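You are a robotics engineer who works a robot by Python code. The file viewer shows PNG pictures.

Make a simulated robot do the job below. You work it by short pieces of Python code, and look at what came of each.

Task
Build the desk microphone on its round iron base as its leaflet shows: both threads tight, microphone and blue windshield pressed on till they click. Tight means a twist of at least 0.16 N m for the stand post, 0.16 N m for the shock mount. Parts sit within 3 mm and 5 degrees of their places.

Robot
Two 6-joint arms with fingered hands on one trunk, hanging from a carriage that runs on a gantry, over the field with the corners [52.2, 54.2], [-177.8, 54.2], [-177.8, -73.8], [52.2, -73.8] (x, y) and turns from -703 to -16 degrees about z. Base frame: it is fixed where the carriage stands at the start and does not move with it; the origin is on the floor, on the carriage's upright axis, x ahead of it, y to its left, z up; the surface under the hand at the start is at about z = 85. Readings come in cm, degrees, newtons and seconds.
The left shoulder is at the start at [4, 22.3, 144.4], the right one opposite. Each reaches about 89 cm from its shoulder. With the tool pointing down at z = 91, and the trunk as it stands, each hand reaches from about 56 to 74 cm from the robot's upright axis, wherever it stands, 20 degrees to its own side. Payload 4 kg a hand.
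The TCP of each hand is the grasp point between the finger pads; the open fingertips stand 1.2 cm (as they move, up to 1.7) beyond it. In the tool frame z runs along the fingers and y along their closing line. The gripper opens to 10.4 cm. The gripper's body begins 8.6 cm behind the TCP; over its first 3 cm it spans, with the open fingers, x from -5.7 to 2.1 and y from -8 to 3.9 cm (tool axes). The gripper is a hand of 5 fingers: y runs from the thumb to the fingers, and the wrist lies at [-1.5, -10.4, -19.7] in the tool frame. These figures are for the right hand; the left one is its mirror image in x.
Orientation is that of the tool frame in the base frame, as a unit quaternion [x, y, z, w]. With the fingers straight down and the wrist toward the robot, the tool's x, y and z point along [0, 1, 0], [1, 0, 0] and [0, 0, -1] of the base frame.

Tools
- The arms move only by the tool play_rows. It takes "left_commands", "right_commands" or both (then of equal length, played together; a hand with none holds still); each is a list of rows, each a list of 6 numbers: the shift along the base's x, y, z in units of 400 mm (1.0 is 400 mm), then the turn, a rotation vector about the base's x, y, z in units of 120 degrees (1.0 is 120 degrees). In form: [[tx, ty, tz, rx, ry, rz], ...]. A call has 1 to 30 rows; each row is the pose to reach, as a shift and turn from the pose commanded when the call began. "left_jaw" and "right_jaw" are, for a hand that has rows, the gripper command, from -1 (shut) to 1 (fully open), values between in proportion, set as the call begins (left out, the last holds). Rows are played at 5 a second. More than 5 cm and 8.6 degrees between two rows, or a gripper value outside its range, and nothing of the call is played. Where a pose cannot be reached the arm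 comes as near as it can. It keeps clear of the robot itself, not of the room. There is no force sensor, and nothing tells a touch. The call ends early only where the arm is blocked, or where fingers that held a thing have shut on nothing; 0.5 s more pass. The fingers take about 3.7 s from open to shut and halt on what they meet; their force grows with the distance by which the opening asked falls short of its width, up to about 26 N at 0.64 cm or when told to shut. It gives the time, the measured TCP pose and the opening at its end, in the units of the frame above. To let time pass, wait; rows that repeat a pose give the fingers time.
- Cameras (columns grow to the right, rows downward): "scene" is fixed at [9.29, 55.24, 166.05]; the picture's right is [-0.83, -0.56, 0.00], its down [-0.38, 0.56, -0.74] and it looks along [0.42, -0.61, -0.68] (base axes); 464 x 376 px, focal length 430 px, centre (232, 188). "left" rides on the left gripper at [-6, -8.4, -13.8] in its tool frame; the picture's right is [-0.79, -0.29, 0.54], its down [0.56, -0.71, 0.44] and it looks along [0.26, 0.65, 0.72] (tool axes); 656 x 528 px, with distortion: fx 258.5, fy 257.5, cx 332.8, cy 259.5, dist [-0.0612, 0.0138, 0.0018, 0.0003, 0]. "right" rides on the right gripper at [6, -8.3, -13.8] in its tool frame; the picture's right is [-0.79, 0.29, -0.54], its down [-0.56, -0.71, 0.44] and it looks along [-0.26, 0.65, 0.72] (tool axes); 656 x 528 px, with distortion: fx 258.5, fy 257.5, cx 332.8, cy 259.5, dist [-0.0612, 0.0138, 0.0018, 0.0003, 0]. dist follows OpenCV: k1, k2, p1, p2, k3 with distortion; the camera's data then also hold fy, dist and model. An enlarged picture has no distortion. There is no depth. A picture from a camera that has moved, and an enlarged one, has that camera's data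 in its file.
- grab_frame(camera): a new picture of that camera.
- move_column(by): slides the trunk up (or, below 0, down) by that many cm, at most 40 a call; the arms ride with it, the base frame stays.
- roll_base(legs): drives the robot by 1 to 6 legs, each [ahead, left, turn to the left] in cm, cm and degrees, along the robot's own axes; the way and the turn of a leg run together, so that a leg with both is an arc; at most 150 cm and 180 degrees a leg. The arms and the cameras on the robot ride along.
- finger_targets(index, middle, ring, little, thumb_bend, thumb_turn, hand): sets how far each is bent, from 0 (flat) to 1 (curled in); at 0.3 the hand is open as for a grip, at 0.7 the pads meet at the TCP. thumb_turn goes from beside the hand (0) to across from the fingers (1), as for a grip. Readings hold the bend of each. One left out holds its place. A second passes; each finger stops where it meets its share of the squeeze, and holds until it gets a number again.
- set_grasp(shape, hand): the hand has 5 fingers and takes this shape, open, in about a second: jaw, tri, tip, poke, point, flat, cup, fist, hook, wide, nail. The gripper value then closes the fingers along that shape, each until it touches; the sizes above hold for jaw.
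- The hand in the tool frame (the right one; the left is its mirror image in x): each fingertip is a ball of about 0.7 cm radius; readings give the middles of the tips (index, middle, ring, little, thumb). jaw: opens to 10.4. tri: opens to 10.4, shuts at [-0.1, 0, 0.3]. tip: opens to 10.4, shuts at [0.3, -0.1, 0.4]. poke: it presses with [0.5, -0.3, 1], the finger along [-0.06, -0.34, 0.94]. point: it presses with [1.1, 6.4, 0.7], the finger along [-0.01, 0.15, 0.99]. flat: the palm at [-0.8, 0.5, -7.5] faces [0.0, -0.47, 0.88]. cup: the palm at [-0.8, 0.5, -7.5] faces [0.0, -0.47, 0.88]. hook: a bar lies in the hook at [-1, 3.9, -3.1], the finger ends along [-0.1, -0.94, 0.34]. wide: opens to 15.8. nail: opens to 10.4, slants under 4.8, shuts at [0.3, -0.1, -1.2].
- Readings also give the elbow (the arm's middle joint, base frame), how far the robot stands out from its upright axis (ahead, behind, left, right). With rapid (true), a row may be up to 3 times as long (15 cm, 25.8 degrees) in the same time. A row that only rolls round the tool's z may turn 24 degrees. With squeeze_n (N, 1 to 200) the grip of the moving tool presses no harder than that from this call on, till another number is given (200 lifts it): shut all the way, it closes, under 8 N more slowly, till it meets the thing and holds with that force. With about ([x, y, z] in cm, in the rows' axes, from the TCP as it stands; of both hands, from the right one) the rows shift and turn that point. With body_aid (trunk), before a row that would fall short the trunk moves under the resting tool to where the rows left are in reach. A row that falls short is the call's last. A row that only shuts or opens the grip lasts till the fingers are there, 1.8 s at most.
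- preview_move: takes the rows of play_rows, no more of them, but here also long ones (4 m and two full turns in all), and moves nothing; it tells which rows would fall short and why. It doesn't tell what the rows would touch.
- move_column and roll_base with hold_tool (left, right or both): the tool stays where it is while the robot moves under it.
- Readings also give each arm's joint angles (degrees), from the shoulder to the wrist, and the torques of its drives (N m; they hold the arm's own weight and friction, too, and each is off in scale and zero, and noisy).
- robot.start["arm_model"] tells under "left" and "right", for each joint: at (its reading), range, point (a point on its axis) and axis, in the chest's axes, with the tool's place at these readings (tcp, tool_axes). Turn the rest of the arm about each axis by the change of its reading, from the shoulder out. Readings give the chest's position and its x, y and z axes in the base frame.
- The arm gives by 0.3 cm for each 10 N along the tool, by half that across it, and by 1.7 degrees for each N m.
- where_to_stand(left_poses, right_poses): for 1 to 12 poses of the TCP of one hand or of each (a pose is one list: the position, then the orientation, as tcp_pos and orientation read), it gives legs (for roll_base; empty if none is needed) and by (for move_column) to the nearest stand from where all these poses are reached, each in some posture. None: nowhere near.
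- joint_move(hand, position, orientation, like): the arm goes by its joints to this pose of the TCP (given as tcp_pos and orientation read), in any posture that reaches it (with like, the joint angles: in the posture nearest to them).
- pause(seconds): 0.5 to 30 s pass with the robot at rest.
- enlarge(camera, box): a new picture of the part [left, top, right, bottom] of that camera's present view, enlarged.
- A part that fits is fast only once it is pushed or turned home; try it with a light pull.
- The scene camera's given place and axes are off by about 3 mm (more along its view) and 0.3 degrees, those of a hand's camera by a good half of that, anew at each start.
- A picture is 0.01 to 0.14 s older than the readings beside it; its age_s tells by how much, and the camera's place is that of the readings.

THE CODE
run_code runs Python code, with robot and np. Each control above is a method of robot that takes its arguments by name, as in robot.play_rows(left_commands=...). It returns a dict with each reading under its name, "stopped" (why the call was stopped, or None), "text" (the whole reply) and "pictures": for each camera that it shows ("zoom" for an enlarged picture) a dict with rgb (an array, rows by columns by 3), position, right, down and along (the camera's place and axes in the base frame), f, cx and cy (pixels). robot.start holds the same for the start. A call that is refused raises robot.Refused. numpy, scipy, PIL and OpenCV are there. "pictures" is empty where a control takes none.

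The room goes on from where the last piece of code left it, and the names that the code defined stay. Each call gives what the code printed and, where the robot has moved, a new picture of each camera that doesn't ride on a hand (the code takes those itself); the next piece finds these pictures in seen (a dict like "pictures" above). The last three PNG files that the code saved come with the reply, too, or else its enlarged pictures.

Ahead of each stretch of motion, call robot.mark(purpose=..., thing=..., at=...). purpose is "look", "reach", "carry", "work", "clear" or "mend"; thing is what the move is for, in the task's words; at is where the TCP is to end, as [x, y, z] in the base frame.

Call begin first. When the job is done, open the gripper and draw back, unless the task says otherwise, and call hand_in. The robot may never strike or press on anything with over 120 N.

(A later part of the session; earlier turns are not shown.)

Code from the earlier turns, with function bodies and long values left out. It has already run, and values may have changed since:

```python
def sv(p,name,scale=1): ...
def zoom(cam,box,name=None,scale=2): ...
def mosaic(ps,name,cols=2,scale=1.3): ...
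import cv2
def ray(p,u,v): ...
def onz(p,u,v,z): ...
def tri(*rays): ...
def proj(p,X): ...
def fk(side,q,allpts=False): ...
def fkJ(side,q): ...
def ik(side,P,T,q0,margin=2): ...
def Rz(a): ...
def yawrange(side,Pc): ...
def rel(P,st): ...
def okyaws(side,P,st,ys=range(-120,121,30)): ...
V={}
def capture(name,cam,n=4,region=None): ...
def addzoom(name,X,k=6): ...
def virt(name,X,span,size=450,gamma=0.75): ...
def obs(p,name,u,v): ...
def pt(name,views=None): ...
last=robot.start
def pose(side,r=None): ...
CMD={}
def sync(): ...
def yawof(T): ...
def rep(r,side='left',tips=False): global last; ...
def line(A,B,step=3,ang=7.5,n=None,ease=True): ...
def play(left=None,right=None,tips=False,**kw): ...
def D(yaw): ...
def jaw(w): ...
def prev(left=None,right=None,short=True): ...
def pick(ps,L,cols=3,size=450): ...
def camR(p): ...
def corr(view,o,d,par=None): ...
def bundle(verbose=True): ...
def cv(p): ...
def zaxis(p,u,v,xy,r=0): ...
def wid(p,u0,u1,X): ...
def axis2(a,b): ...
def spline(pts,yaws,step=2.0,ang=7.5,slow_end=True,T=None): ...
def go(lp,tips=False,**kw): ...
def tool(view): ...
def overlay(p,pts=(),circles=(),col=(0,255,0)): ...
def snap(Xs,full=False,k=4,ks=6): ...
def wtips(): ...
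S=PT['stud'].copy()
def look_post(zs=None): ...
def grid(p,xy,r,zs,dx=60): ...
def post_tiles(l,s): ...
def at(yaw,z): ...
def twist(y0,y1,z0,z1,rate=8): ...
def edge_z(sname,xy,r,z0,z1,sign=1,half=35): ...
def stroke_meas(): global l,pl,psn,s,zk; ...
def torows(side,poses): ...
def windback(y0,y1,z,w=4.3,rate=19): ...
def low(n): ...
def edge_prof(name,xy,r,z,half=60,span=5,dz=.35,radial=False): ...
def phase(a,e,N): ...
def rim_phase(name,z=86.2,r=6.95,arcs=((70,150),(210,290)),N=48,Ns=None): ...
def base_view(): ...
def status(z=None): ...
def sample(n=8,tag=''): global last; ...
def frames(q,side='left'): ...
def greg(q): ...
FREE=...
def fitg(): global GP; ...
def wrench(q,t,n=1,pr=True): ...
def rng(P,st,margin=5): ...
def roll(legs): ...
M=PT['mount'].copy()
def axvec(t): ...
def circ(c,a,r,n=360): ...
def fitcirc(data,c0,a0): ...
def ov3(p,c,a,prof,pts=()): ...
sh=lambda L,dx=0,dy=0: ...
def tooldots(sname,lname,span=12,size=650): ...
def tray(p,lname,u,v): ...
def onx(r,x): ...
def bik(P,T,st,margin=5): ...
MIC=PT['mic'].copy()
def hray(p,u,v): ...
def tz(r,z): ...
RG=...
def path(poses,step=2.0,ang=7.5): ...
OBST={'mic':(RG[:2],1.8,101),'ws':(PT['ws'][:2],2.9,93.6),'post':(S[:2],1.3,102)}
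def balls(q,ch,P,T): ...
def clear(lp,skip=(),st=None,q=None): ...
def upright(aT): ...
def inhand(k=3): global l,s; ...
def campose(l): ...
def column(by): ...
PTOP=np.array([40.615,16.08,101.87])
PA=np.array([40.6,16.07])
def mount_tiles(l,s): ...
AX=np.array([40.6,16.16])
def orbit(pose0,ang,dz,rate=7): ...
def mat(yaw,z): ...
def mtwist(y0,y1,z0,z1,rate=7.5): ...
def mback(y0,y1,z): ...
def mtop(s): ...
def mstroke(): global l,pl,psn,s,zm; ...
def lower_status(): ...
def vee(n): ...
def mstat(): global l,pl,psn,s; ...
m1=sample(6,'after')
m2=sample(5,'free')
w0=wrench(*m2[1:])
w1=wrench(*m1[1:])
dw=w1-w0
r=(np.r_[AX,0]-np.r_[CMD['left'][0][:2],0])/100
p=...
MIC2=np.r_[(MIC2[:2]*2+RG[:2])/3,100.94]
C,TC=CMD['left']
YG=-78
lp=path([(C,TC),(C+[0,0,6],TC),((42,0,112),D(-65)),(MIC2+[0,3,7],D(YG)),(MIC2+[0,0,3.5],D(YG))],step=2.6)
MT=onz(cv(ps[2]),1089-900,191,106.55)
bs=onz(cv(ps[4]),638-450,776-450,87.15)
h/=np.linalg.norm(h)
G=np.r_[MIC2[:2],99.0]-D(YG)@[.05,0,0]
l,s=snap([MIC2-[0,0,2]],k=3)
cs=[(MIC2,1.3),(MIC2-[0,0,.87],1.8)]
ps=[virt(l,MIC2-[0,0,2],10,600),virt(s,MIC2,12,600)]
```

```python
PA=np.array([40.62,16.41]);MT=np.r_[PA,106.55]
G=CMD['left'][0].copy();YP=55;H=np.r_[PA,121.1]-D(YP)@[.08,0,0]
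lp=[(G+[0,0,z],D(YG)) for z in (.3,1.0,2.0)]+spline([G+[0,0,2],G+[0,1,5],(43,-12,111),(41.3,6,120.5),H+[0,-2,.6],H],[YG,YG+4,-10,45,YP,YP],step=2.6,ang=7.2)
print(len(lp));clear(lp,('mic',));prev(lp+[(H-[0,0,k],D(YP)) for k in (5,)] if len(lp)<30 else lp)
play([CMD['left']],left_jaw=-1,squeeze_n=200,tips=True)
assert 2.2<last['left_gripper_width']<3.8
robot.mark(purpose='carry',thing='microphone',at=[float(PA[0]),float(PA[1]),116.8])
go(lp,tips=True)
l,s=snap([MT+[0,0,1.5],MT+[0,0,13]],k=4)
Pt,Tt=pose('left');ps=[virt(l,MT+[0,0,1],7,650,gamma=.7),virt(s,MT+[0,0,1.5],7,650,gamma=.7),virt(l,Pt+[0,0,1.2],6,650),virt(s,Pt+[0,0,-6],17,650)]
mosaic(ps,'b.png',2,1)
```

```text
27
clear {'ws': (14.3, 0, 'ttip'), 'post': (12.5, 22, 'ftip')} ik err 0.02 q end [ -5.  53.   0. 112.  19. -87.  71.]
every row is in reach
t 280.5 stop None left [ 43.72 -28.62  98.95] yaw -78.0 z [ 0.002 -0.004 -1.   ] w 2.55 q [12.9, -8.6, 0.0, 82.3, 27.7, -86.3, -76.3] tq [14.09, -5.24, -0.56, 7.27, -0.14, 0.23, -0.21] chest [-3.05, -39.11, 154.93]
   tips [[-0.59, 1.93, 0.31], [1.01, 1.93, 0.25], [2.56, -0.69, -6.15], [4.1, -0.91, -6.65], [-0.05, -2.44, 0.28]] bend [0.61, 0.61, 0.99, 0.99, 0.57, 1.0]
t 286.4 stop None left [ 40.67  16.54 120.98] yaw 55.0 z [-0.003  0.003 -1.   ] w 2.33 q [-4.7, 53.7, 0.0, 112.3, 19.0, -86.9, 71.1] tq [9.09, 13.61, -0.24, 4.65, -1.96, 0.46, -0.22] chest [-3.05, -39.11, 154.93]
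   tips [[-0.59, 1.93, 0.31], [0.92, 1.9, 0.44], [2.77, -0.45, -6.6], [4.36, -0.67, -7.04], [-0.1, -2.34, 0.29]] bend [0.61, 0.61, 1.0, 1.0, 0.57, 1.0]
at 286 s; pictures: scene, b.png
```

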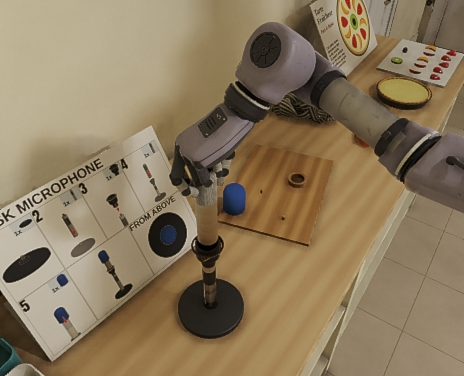

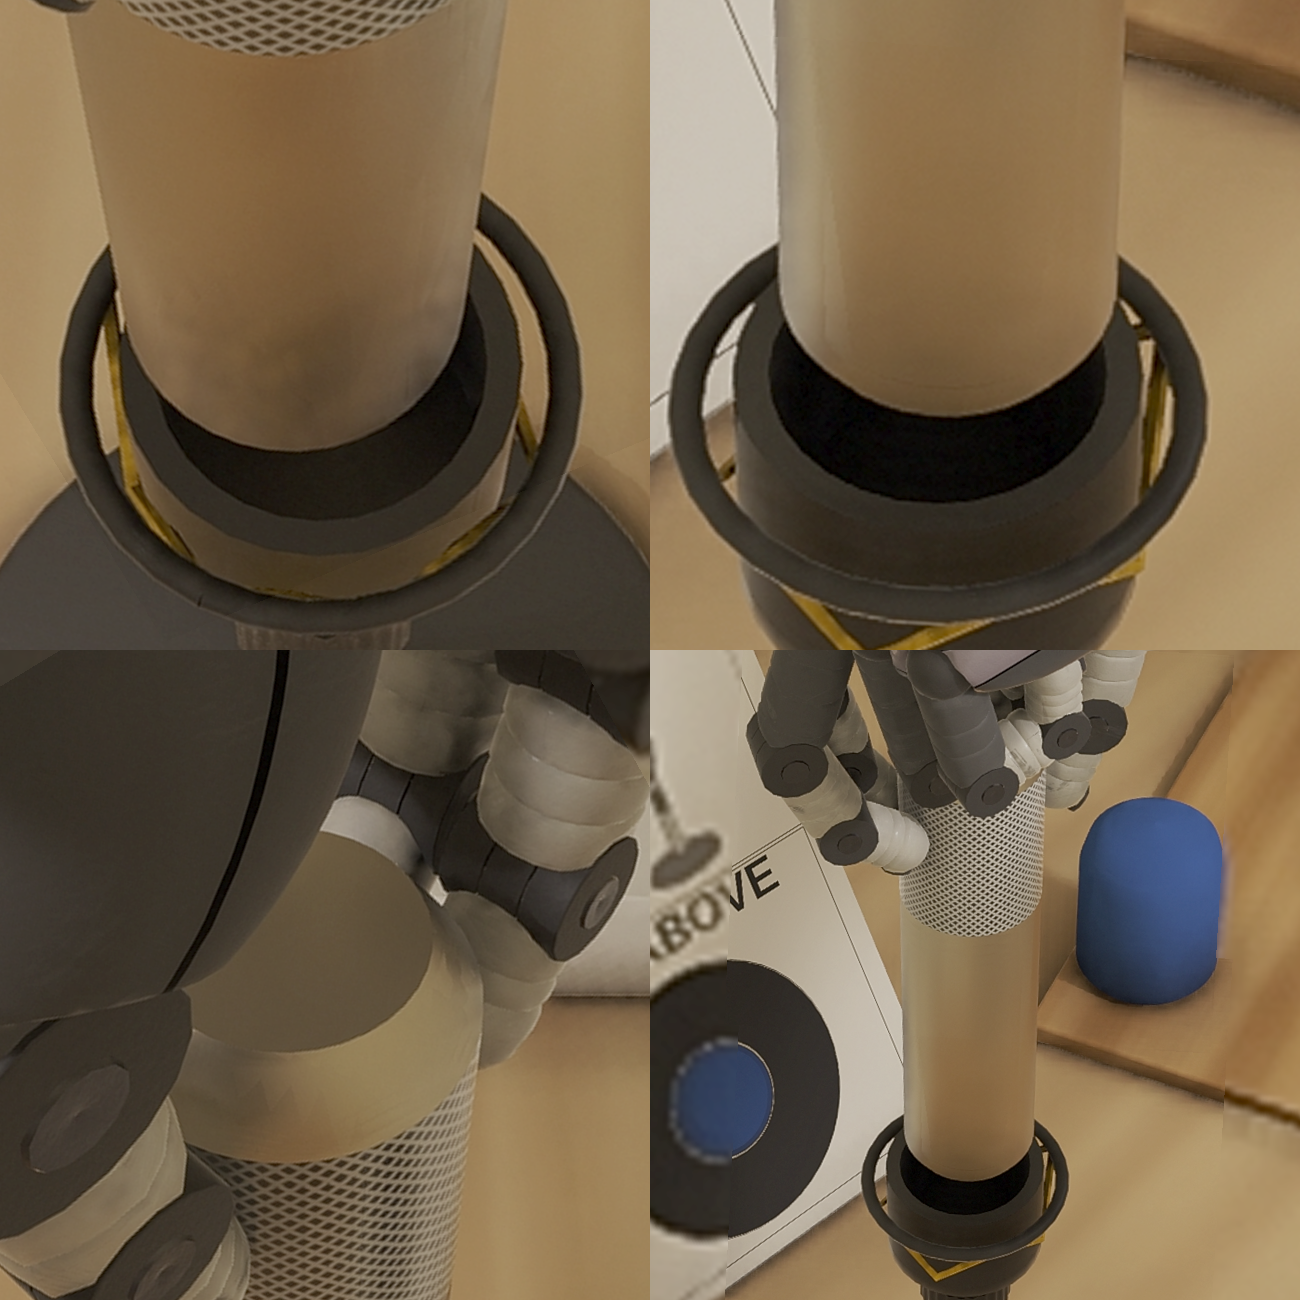

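```python
cm,_=fitcirc([(ps[0],0,1.84,[(161,400),(180,455),(225,497),(275,517),(325,521),(385,507),(435,475),(475,420),(487,365),(478,315)]),(ps[1],0,1.84,sh([(783,330),(770,375),(785,428),(830,473),(885,498),(938,505),(995,497),(1048,472),(1092,425),(1106,372)],650))],MT,[0,0,1])
A=np.array([ps[0]['right'][:2],ps[1]['right'][:2]]);print('lateral only',np.linalg.solve(A,[(293-321.5)*7/650,(948-938)*7/650]))
data=[(ps[0],-14.55,1.8,[(122,320),(135,362),(165,405),(205,436),(250,450),(293,453),(340,446),(390,425),(430,388),(457,340),(465,300)]),
(ps[1],-14.55,1.8,sh([(779,285),(786,325),(815,368),(860,400),(905,415),(948,419),(995,414),(1040,398),(1083,365),(1110,322),(1117,285)],650)),
(ps[2],0,1.3,sh([(330,833),(385,860),(420,900),(432,945),(415,995),(370,1032),(320,1049),(280,1053),(235,1047),(195,1030)],0,650))]
c3,a3=fitcirc(data,Pt+[0,0,1.9],[0,0,1]);b3=c3-14.55*a3
print('lower end - cup',b3-cm,'tilt',np.degrees(a3[:2]),'top-tcp',c3-Pt)
mosaic([ov3(p,c3,a3,[(0,1.3),(-.87,1.8),(-5.3,1.8),(-14.55,1.8)]) for p in ps],'b.png',2,.8)
```

```text
centre [ 40.515  16.444 106.551] axis [ 0.038 -0.071  0.997] rms px 4.72
lateral only [-0.308  0.21 ]
centre [ 40.257  16.494 122.921] axis [ 0.001 -0.005  1.   ] rms px 4.86
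lower end - cup [-0.275  0.119  1.82 ] tilt [ 0.067 -0.269] top-tcp [-0.413 -0.046  1.941]
at 286 s; pictures: b.png
```

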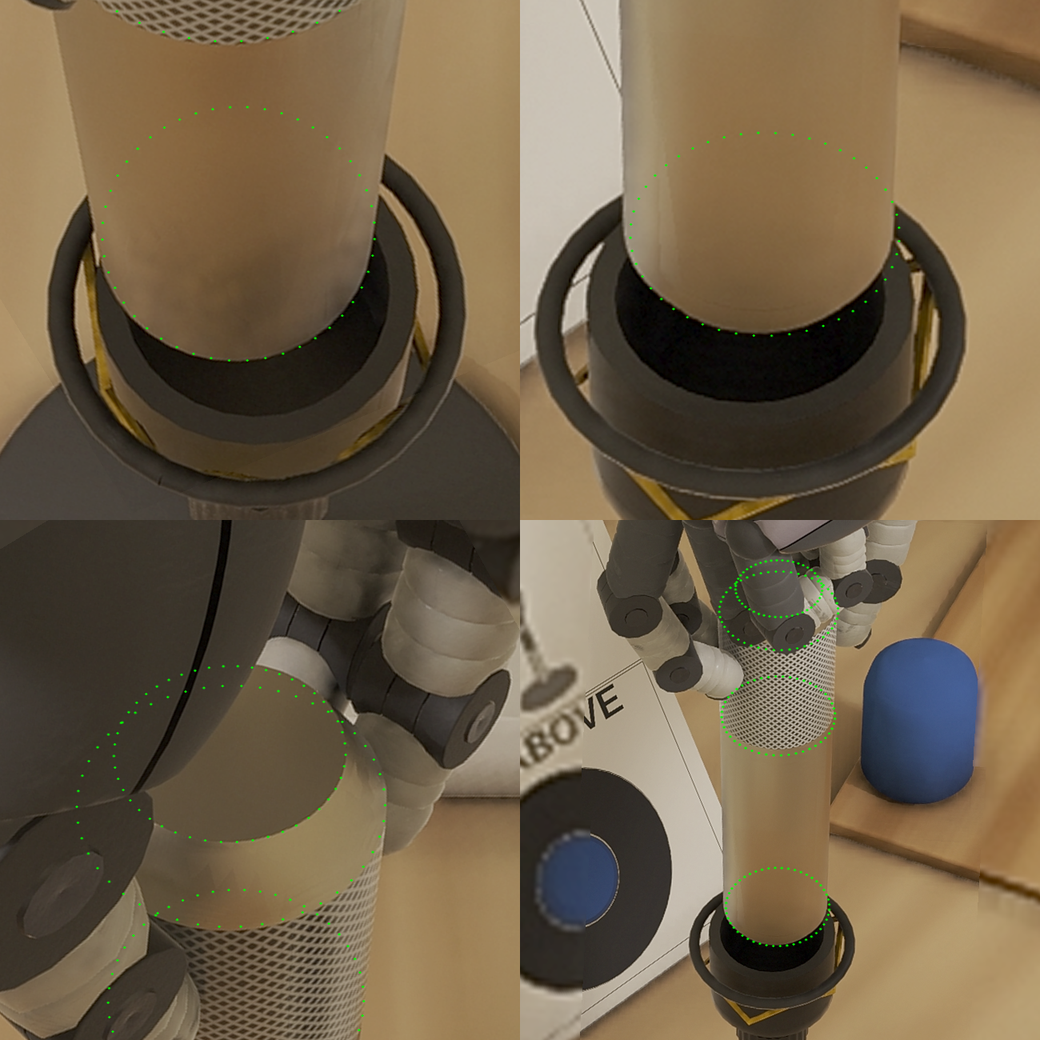

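```python
w_free=wrench(last['left_joint angles'],last['left_joint torques'])
C=CMD['left'][0]+[.29,-.16,0];zc0=C[2]
go([(C-[0,0,z],D(YP)) for z in (.2,.6,1.0,1.35,1.7,2.1,2.55,3.0,3.3)],tips=True);print(wrench(last['left_joint angles'],last['left_joint torques'])-w_free)
def mesh_z(s,z0,z1):
    "height of the lower end of the microphone's mesh band"
    p=virt(s,np.r_[PA,(z0+z1)/2],8,700,gamma=1);q=cv(p);g=p['rgb'].astype(np.float32).mean(2)
    h=q['position'][:2]-PA;a=np.arctan2(h[1],h[0])+np.radians(np.linspace(-30,30,161));zs=np.arange(z0,z1,.01);pr=[]
    for z in zs:
        uv=(proj(q,np.c_[PA[0]+1.8*np.cos(a),PA[1]+1.8*np.sin(a),z+0*a])-.5).astype(np.float32)
        pr.append(np.abs(np.diff(cv2.remap(g,uv[None,:,0],uv[None,:,1],cv2.INTER_LINEAR)[0])).mean())
    pr=np.array(pr);return zs[np.argmax(pr>.5*(pr[:20].mean()+np.percentile(pr,90)))]
print('mesh before',mesh_z(s,116,118.5))
def mic_look():
    global l,s
    l,s=snap([MT+[0,0,5]],k=3);z=mesh_z(s,112,115.5);print('mesh end %.2f'%z,'-> bottom %.2f'%(z-9.62),'depth %.2f'%(106.55-z+9.62),'cmd travel %.2f'%(zc0-CMD['left'][0][2]),'mount top %.3f'%edge_z(s,PA,2.95,105,106.6,1,20)[0])
    mosaic([virt(l,MT+[0,0,7],11,600),virt(s,MT+[0,0,5],13,600)],'b.png',2,1)
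mic_look()
```

```text
F [-0.8  0.2  2.3] F tool [ 0.7 -0.3 -2.3] M [-0.031 -0.166 -0.055] sd Mz 0.112
t 288.5 stop None left [ 40.91  16.21 117.73] yaw 55.0 z [-0.002  0.007 -1.   ] w 2.33 q [-3.6, 46.9, 0.0, 108.1, 13.1, -84.4, 67.1] tq [9.96, 12.14, -0.58, 5.31, -1.78, 0.59, -0.19] chest [-3.06, -39.11, 154.93]
   tips [[-0.59, 1.93, 0.31], [0.92, 1.9, 0.44], [2.77, -0.45, -6.6], [4.36, -0.67, -7.04], [-0.1, -2.34, 0.29]] bend [0.61, 0.61, 1.0, 1.0, 0.57, 1.0]
   F [ 0.4 -0.   2.2] F tool [-0.3  0.2 -2.2] M [-0.115 -0.003  0.011] sd Mz 0.110
[ 1.131 -0.203 -0.178 -0.084  0.163  0.065]
mesh before 117.59000000000081
mesh end 114.57 -> bottom 104.95 depth 1.60 cmd travel 3.30 mount top 106.178
at 289 s; pictures: scene, b.png
```

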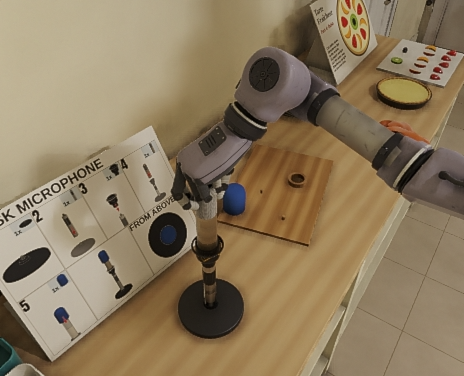

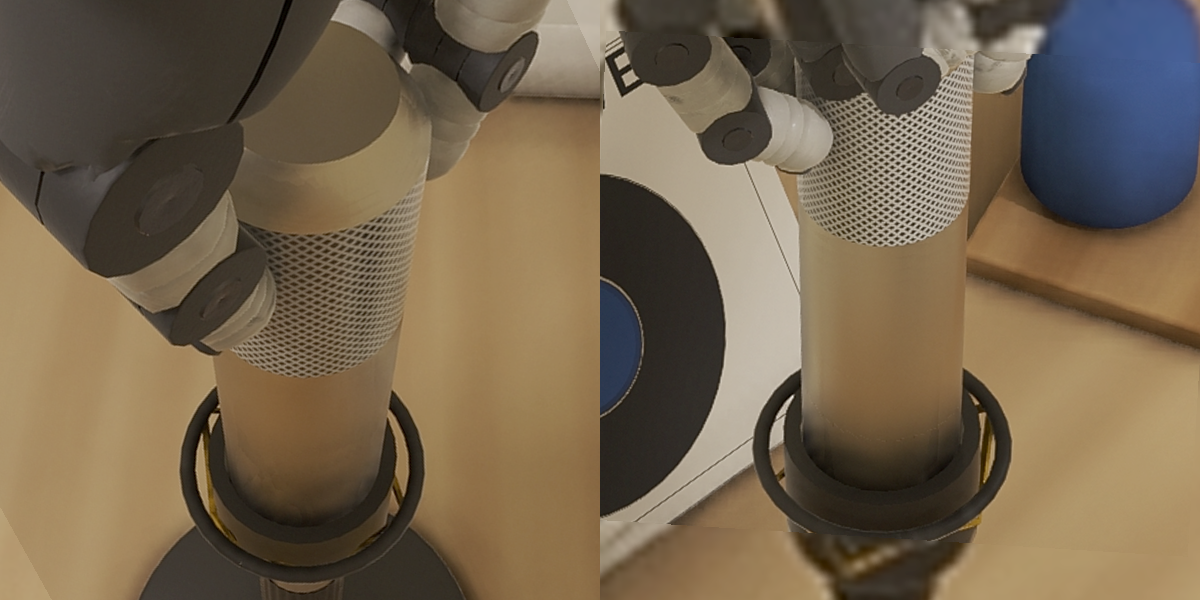

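```python
robot.mark(purpose='work',thing='microphone',at=[float(PA[0]),float(PA[1]),116.3])
C=CMD['left'][0].copy()
go([(C-[0,0,z],D(YP)) for z in (.25,.5,.75,1.0,1.2)],tips=True);wrench(last['left_joint angles'],last['left_joint torques']);mic_look()
```

```text
t 289.9 stop None left [ 41.05  16.36 116.7 ] yaw 55.0 z [-0.002  0.007 -1.   ] w 2.32 q [-3.4, 45.4, 0.0, 106.7, 11.8, -83.4, 66.3] tq [8.46, 9.23, -0.17, 4.3, -1.14, 0.55, -0.3] chest [-3.05, -39.09, 154.93]
   tips [[-0.59, 1.93, 0.31], [0.92, 1.9, 0.44], [2.77, -0.45, -6.6], [4.36, -0.67, -7.04], [0.06, -2.32, 0.3]] bend [0.61, 0.61, 1.0, 1.0, 0.57, 1.0]
   F [ 1.7 -0.6 -3.5] F tool [-1.8  0.5  3.5] M [0.121 0.044 0.009] sd Mz 0.109
mesh end 113.63 -> bottom 104.01 depth 2.54 cmd travel 4.50 mount top 106.362
at 290 s; pictures: scene, b.png
```

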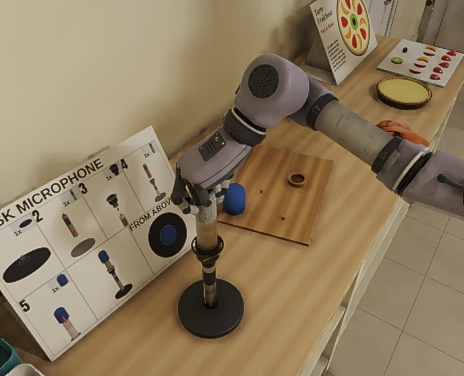

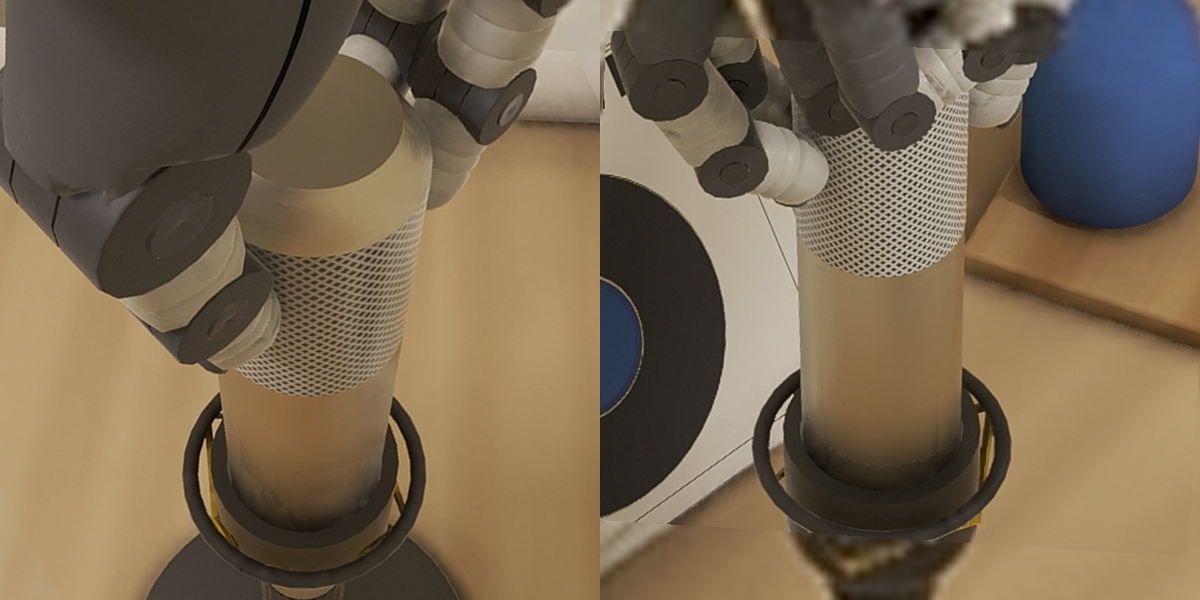

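```python
C=CMD['left'][0].copy()
go([(C-[0,0,z],D(YP)) for z in (.15,.3,.45,.55)],tips=True);wrench(last['left_joint angles'],last['left_joint torques']);mic_look()
```

```text
t 290.8 stop None left [ 40.94  16.44 116.72] yaw 55.2 z [ 0.     0.008 -1.   ] w 2.35 q [-3.3, 45.1, 0.0, 106.5, 11.5, -83.2, 66.2] tq [4.92, 7.25, -0.4, 1.83, 0.02, 0.4, -0.4] chest [-3.04, -39.13, 154.83]
   tips [[-0.7, 1.74, 0.34], [0.92, 1.9, 0.44], [2.77, -0.45, -6.6], [4.36, -0.67, -7.04], [0.09, -2.37, 0.35]] bend [0.61, 0.61, 1.0, 1.0, 0.57, 1.0]
   F [  2.9   1.3 -12.9] F tool [-1.7  2.7 12.9] M [-0.013 -0.05  -0.17 ] sd Mz 0.109
mesh end 113.63 -> bottom 104.01 depth 2.54 cmd travel 5.05 mount top 106.370
at 291 s; pictures: scene, b.png
```

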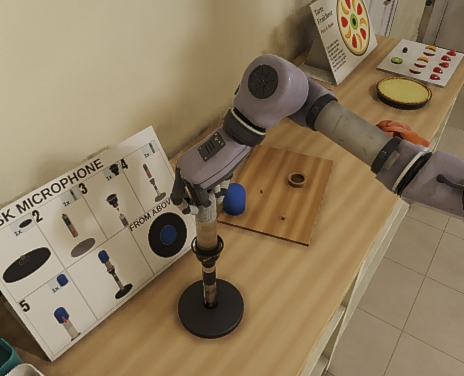

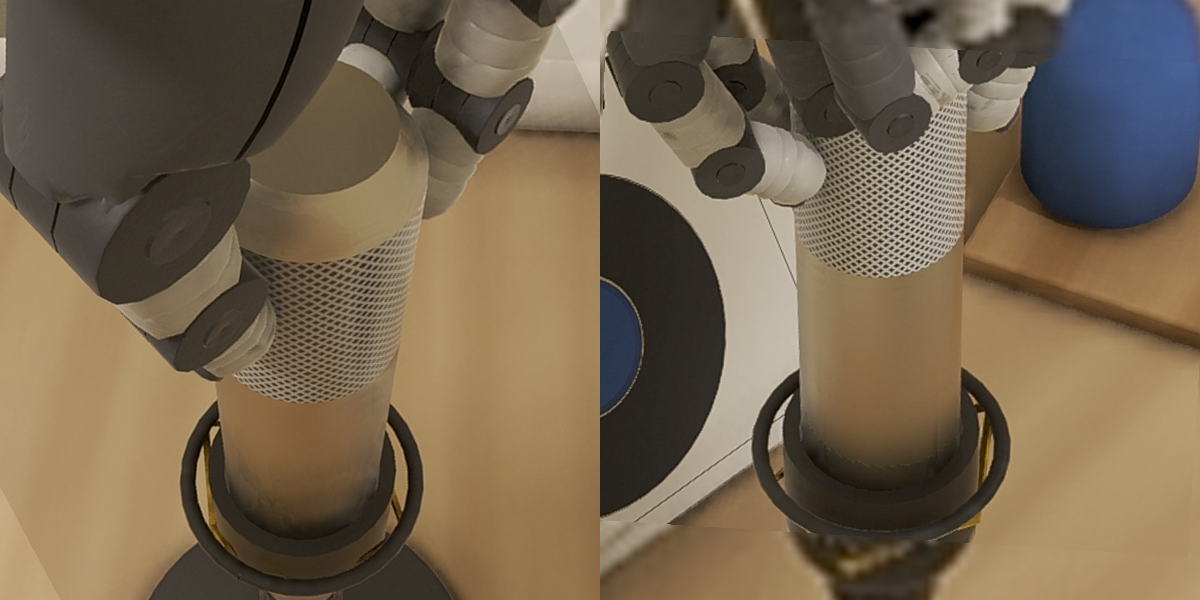

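```python
addzoom(s,MT+[0,0,3])
pa=[grid(virt(s,np.r_[PA,113],5),PA,1.8,np.arange(112.8,114.3,.4)),grid(virt(s,np.r_[PA,105.5],5,gamma=.55),PA,2.25,np.arange(106.0,107.3,.4)),
grid(virt('S1',np.r_[MIC[:2],95],5),MIC,1.8,np.arange(95.0,96.3,.4)),grid(virt('S1',np.r_[MIC[:2],86],5),MIC,1.8,np.arange(85.6,86.9,.4)),
grid(virt('L35',M-[0,0,1],5,gamma=.4),M,-1.84,np.arange(87.2,91,.4)),grid(virt('R0',M-[0,0,1],5,gamma=.4),M,-1.84,np.arange(87.2,91,.4))]
mosaic(pa,'a.png',3,1.1)
```

```text
at 291 s; pictures: a.png
```

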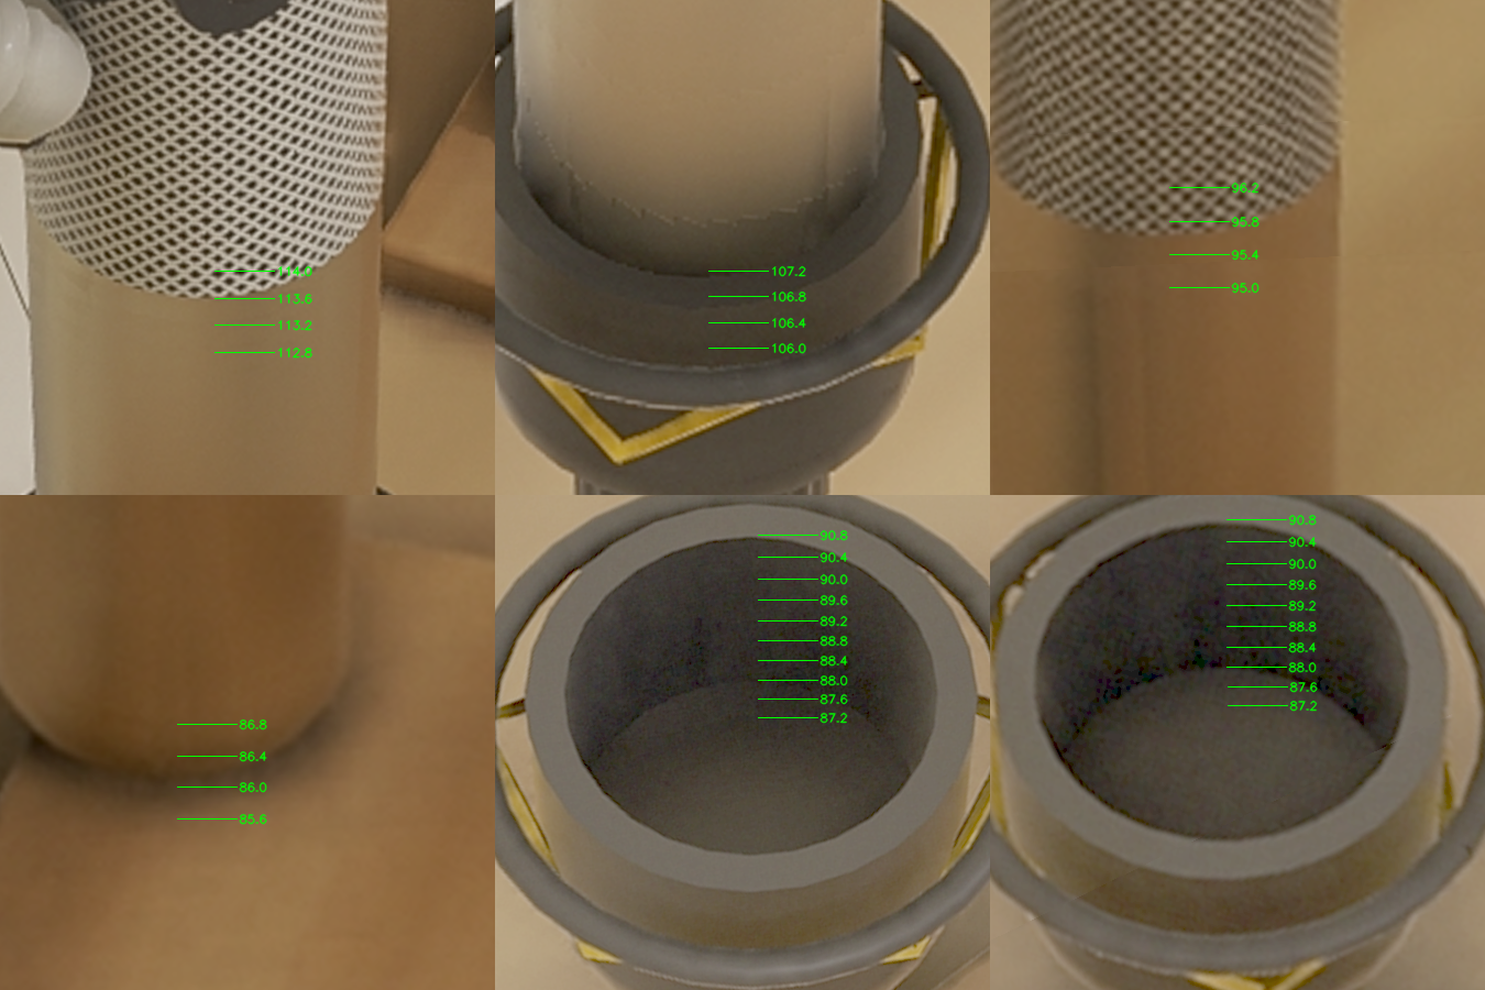

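```python
C=CMD['left'][0].copy()
go([(C-[0,0,z],D(YP)) for z in (.2,.4,.55,.65)],tips=True);wrench(last['left_joint angles'],last['left_joint torques']);mic_look()
```

```text
t 291.8 stop None left [ 41.24  16.3  116.6 ] yaw 55.0 z [ 0.     0.008 -1.   ] w 2.62 q [-3.2, 44.5, 0.0, 106.2, 10.8, -83.0, 65.9] tq [2.3, 2.59, 0.03, -1.12, 1.33, 0.48, -0.38] chest [-3.03, -39.09, 154.83]
   tips [[-0.7, 1.74, 0.34], [1.05, 1.82, 0.31], [2.77, -0.45, -6.6], [4.36, -0.67, -7.04], [0.13, -2.51, 0.22]] bend [0.62, 0.62, 1.0, 1.0, 0.57, 1.0]
   F [  8.    2.2 -25.2] F tool [-5.4  6.2 25.2] M [ 0.212  0.11  -0.005] sd Mz 0.110
mesh end 113.63 -> bottom 104.01 depth 2.54 cmd travel 5.70 mount top 106.369
at 292 s; pictures: scene, b.png
```

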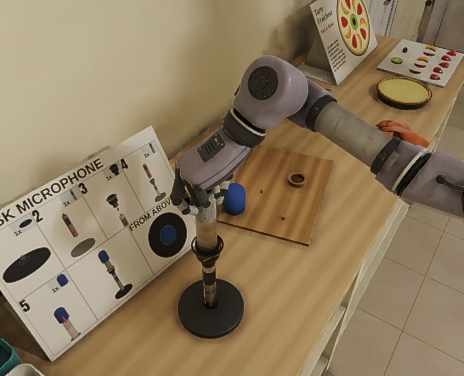

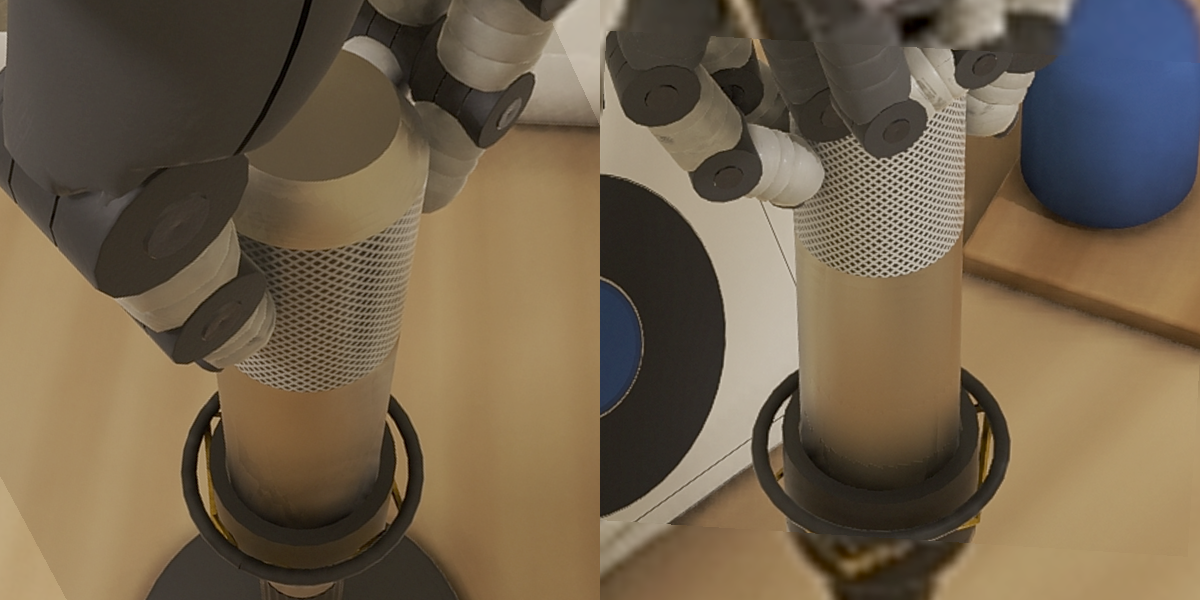

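```python
C=CMD['left'][0].copy()
go([(C+[0,0,z],D(YP)) for z in (.4,.8,1.2,1.45,1.6,1.72)],tips=True);w=sample(3,'pull');wrench(*w[1:]);mic_look()
```

```text
t 293.2 stop None left [ 40.94  16.34 116.68] yaw 55.1 z [-0.004  0.008 -1.   ] w 2.37 q [-3.6, 45.5, 0.0, 106.9, 11.8, -83.5, 66.5] tq [10.82, 11.15, -0.81, 6.87, -1.8, 0.62, -0.22] chest [-3.06, -39.17, 154.8]
   tips [[-0.63, 1.9, 0.35], [1.05, 1.95, 0.39], [2.77, -0.45, -6.6], [4.36, -0.67, -7.04], [0.07, -2.44, 0.32]] bend [0.61, 0.61, 1.0, 1.0, 0.57, 1.0]
pull tq [11.053 11.357 -0.45   7.057 -1.747  0.577 -0.243] sd [0.271 0.18  0.334 0.19  0.047 0.038 0.049]
   F [-0.9 -3.8  5.8] F tool [-1.4 -3.6 -5.8] M [0.008 0.148 0.066] sd Mz 0.096
mesh end 113.58 -> bottom 103.96 depth 2.59 cmd travel 3.98 mount top 106.008
at 294 s; pictures: scene, b.png
```

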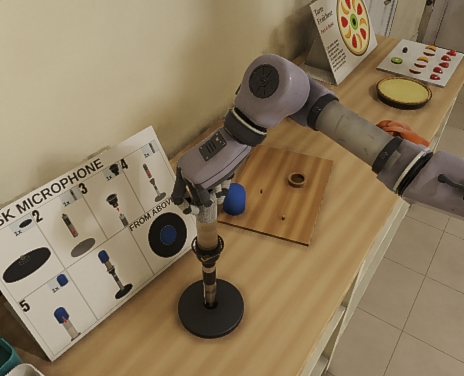

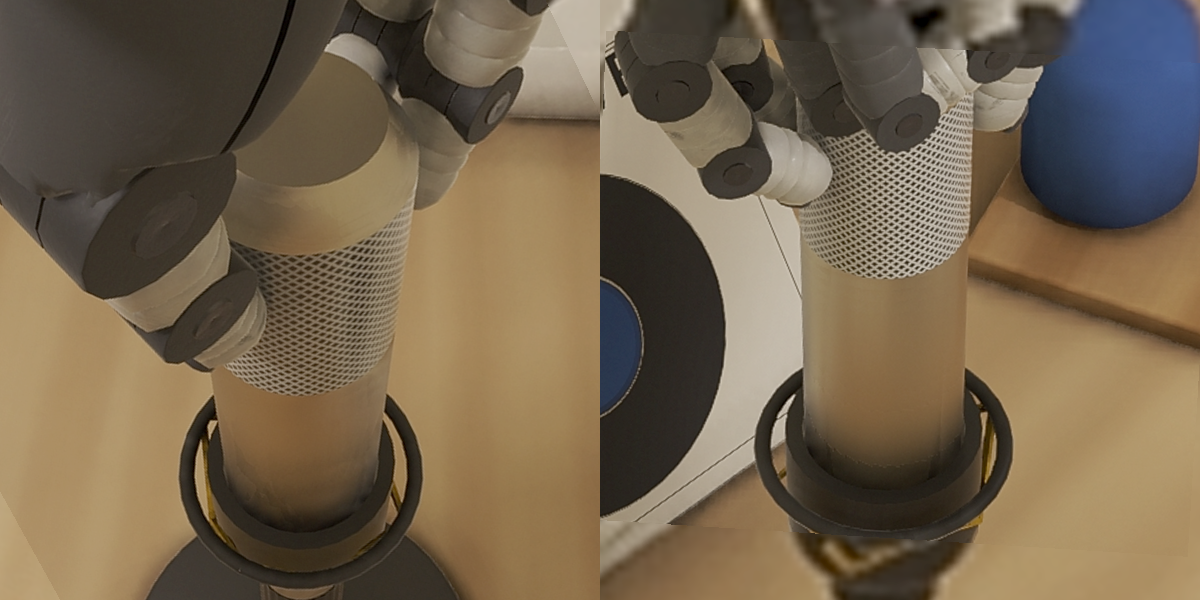

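```python
C=CMD['left'][0].copy()
go([(C+np.array([.03,.2,.16])*k,D(YP)) for k in (.5,1)],tips=True);w=sample(3,'pull');wrench(*w[1:]);mic_look()
```

```text
t 294.8 stop None left [ 40.96  16.4  116.74] yaw 55.0 z [-0.003  0.005 -1.   ] w 2.31 q [-3.4, 45.8, 0.0, 106.7, 12.2, -83.3, 66.5] tq [12.82, 15.22, -0.68, 7.82, -2.78, 1.02, -0.21] chest [-3.12, -39.13, 154.85]
   tips [[-0.63, 1.9, 0.35], [1.05, 1.95, 0.39], [2.77, -0.45, -6.6], [4.36, -0.67, -7.04], [0.07, -2.44, 0.32]] bend [0.61, 0.61, 1.0, 1.0, 0.57, 1.0]
pull tq [10.843 12.873 -0.427  5.983 -2.127  0.667 -0.213] sd [1.771 2.046 0.245 1.599 0.567 0.306 0.035]
   F [-0.4  0.2  4.8] F tool [ 0.4 -0.  -4.8] M [-0.172 -0.049 -0.067] sd Mz 0.096
mesh end 114.07 -> bottom 104.45 depth 2.10 cmd travel 3.82 mount top 106.193
at 296 s; pictures: scene, b.png
```

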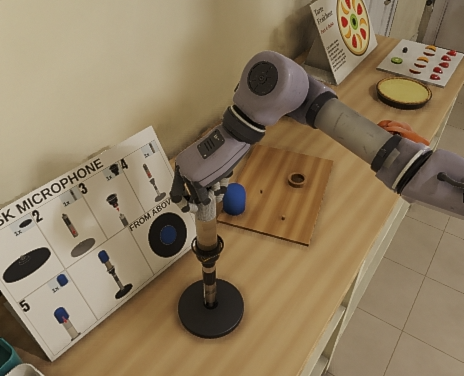

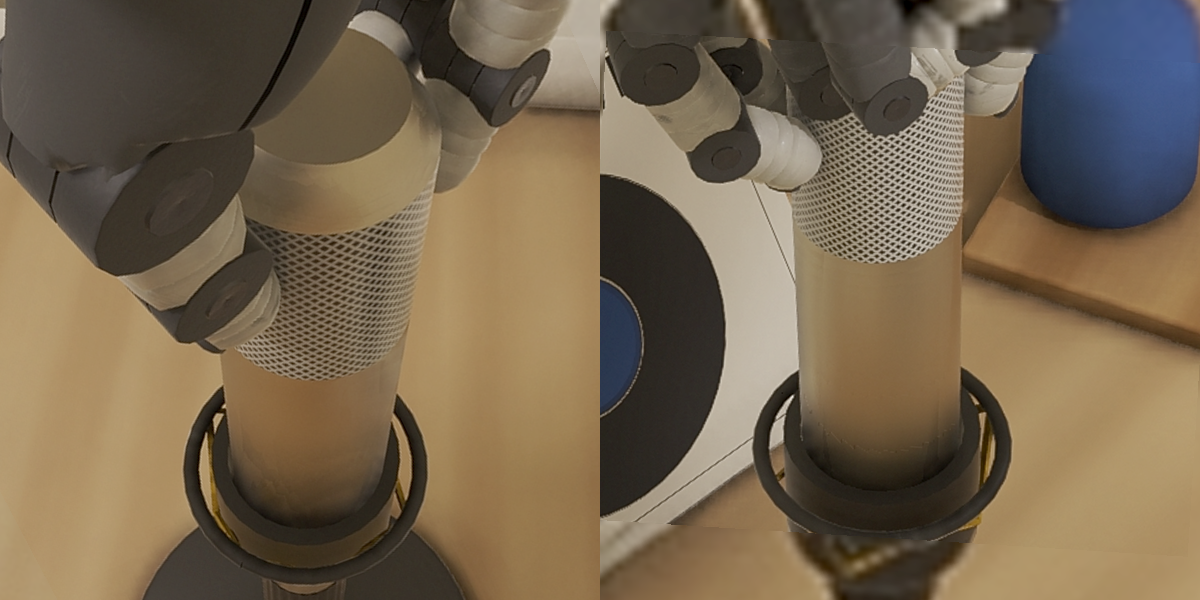

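```python
print('peak',end='');wrench([-3.4,45.8,0.0,106.7,12.2,-83.3,66.5],[12.82,15.22,-0.68,7.82,-2.78,1.02,-0.21]);print('now',end='');wrench(last['left_joint angles'],last['left_joint torques'])
robot.mark(purpose='mend',thing='microphone',at=[float(PA[0]),float(PA[1]),116.6])
C=CMD['left'][0].copy();B=C+[-.06,-.13,0]
go([(B+[0,0,z],D(YP)) for z in (.3,.9,1.6,2.2,2.5)]);w_free=wrench(*sample(3,'hang')[1:])
l,s=snap([MT+[0,0,1.5]],k=4);ps=[virt(l,MT+[0,0,.3],7,650,gamma=.7),virt(s,MT+[0,0,.3],7,650,gamma=.7)];mosaic(ps,'b.png',2,1)
```

```text
peak   F [-1.  -0.6 10.9] F tool [  0.5  -1.  -10.9] M [-0.224 -0.092 -0.173] sd Mz 0.109
now   F [0.1 0.7 0.9] F tool [ 0.3  0.7 -0.9] M [-0.068 -0.044 -0.038] sd Mz 0.110
t 297.2 stop None left [ 40.78  16.37 119.75] yaw 55.0 z [-0.     0.006 -1.   ] w 2.31 q [-3.6, 50.3, 0.0, 110.4, 16.1, -86.4, 68.8] tq [10.14, 13.09, -0.66, 5.11, -1.77, 0.39, -0.15] chest [-3.1, -39.09, 154.86]
hang tq [10.013 12.357 -0.433  4.833 -1.89   0.47  -0.237] sd [0.142 0.635 0.197 0.244 0.106 0.075 0.085]
   F [0.3 0.2 2.1] F tool [-0.1  0.3 -2.1] M [-0.046  0.043  0.023] sd Mz 0.100
at 298 s; pictures: scene, b.png
```

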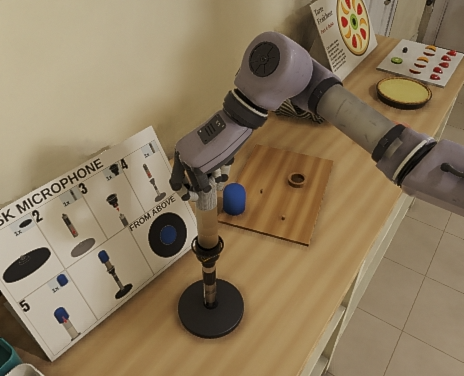

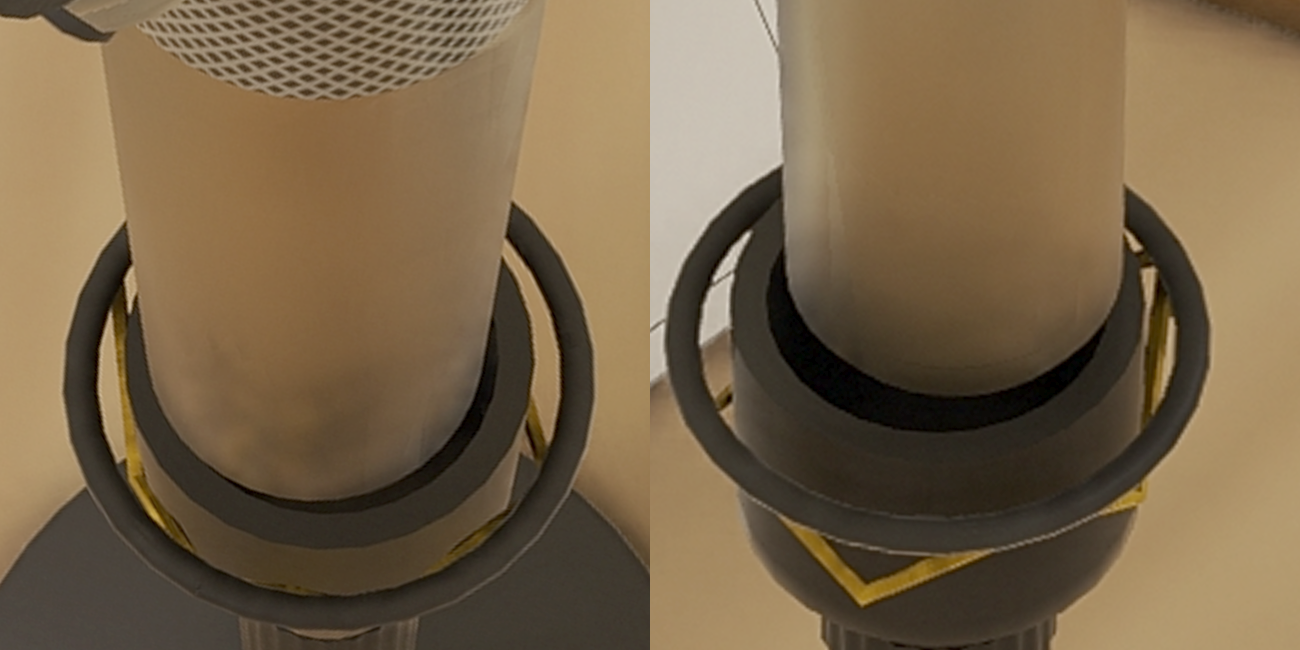

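```python
B=CMD['left'][0]+[.13,.09,0];B[2]=zc0
def trav(t,side=(0,0)): return (B+[side[0],side[1],-t],D(YP))
go([trav(t) for t in (1.35,1.6,2.0,2.6,3.2,3.7,4.1,4.4)]+[trav(4.7,(-.05,-.03)),trav(5.0,(-.1,-.05)),trav(5.2,(-.12,-.06)),trav(5.2,(-.12,-.06))],tips=True)
wrench(last['left_joint angles'],last['left_joint torques']);mic_look()
```

```text
t 300.6 stop None left [ 41.16  16.44 116.71] yaw 54.8 z [ 0.001  0.01  -1.   ] w 2.46 q [-3.4, 45.1, 0.0, 106.3, 11.4, -82.7, 66.1] tq [4.42, 7.13, -1.1, 1.2, 0.2, -0.05, -0.33] chest [-2.97, -39.22, 154.8]
   tips [[-0.68, 1.8, 0.42], [0.94, 1.89, 0.3], [2.77, -0.45, -6.6], [4.36, -0.67, -7.04], [0.07, -2.44, 0.32]] bend [0.62, 0.62, 1.0, 1.0, 0.57, 1.0]
   F [  2.    1.6 -13.5] F tool [-0.7  2.4 13.5] M [-0.137  0.068 -0.002] sd Mz 0.110
mesh end 113.58 -> bottom 103.96 depth 2.59 cmd travel 5.20 mount top 106.191
at 301 s; pictures: scene, b.png
```

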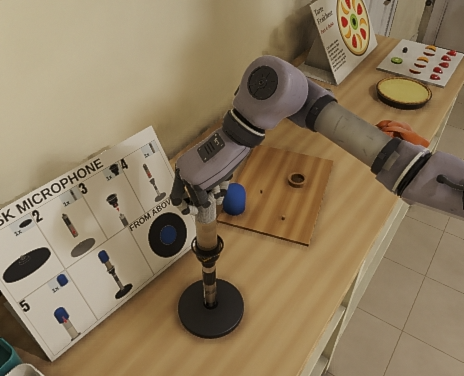

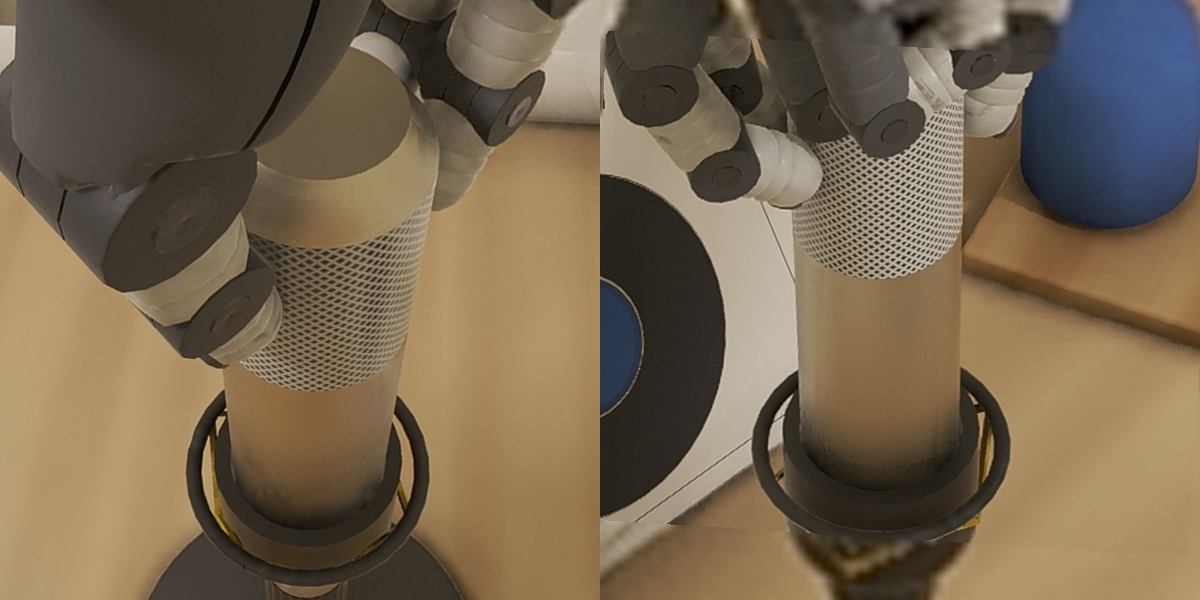

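```python
go([trav(4.9,(-.1,-.05)),trav(4.6,(-.06,-.03)),trav(4.35,(-.03,0)),trav(4.2,(-.02,.02)),trav(4.1,(-.02,.03))],tips=True)
w=sample(4,'pull');wrench(*w[1:]);mic_look()
```

```text
t 301.8 stop None left [ 40.9   16.36 116.73] yaw 55.0 z [-0.004  0.001 -1.   ] w 2.34 q [-3.4, 45.7, 0.0, 106.5, 12.2, -83.2, 66.4] tq [10.78, 13.16, -0.71, 6.62, -2.44, 0.77, -0.15] chest [-3.08, -39.16, 154.93]
   tips [[-0.68, 1.8, 0.42], [0.94, 1.89, 0.3], [2.77, -0.45, -6.6], [4.36, -0.67, -7.04], [0.07, -2.44, 0.32]] bend [0.62, 0.62, 1.0, 1.0, 0.57, 1.0]
pull tq [11.807 13.258 -0.517  6.61  -2.513  0.87  -0.188] sd [0.741 0.34  0.209 0.196 0.068 0.067 0.055]
   F [ 0.2 -0.1  6.5] F tool [-0.2  0.1 -6.5] M [-0.001 -0.066 -0.017] sd Mz 0.092
mesh end 113.55 -> bottom 103.93 depth 2.62 cmd travel 4.10 mount top 106.277
at 303 s; pictures: scene, b.png
```

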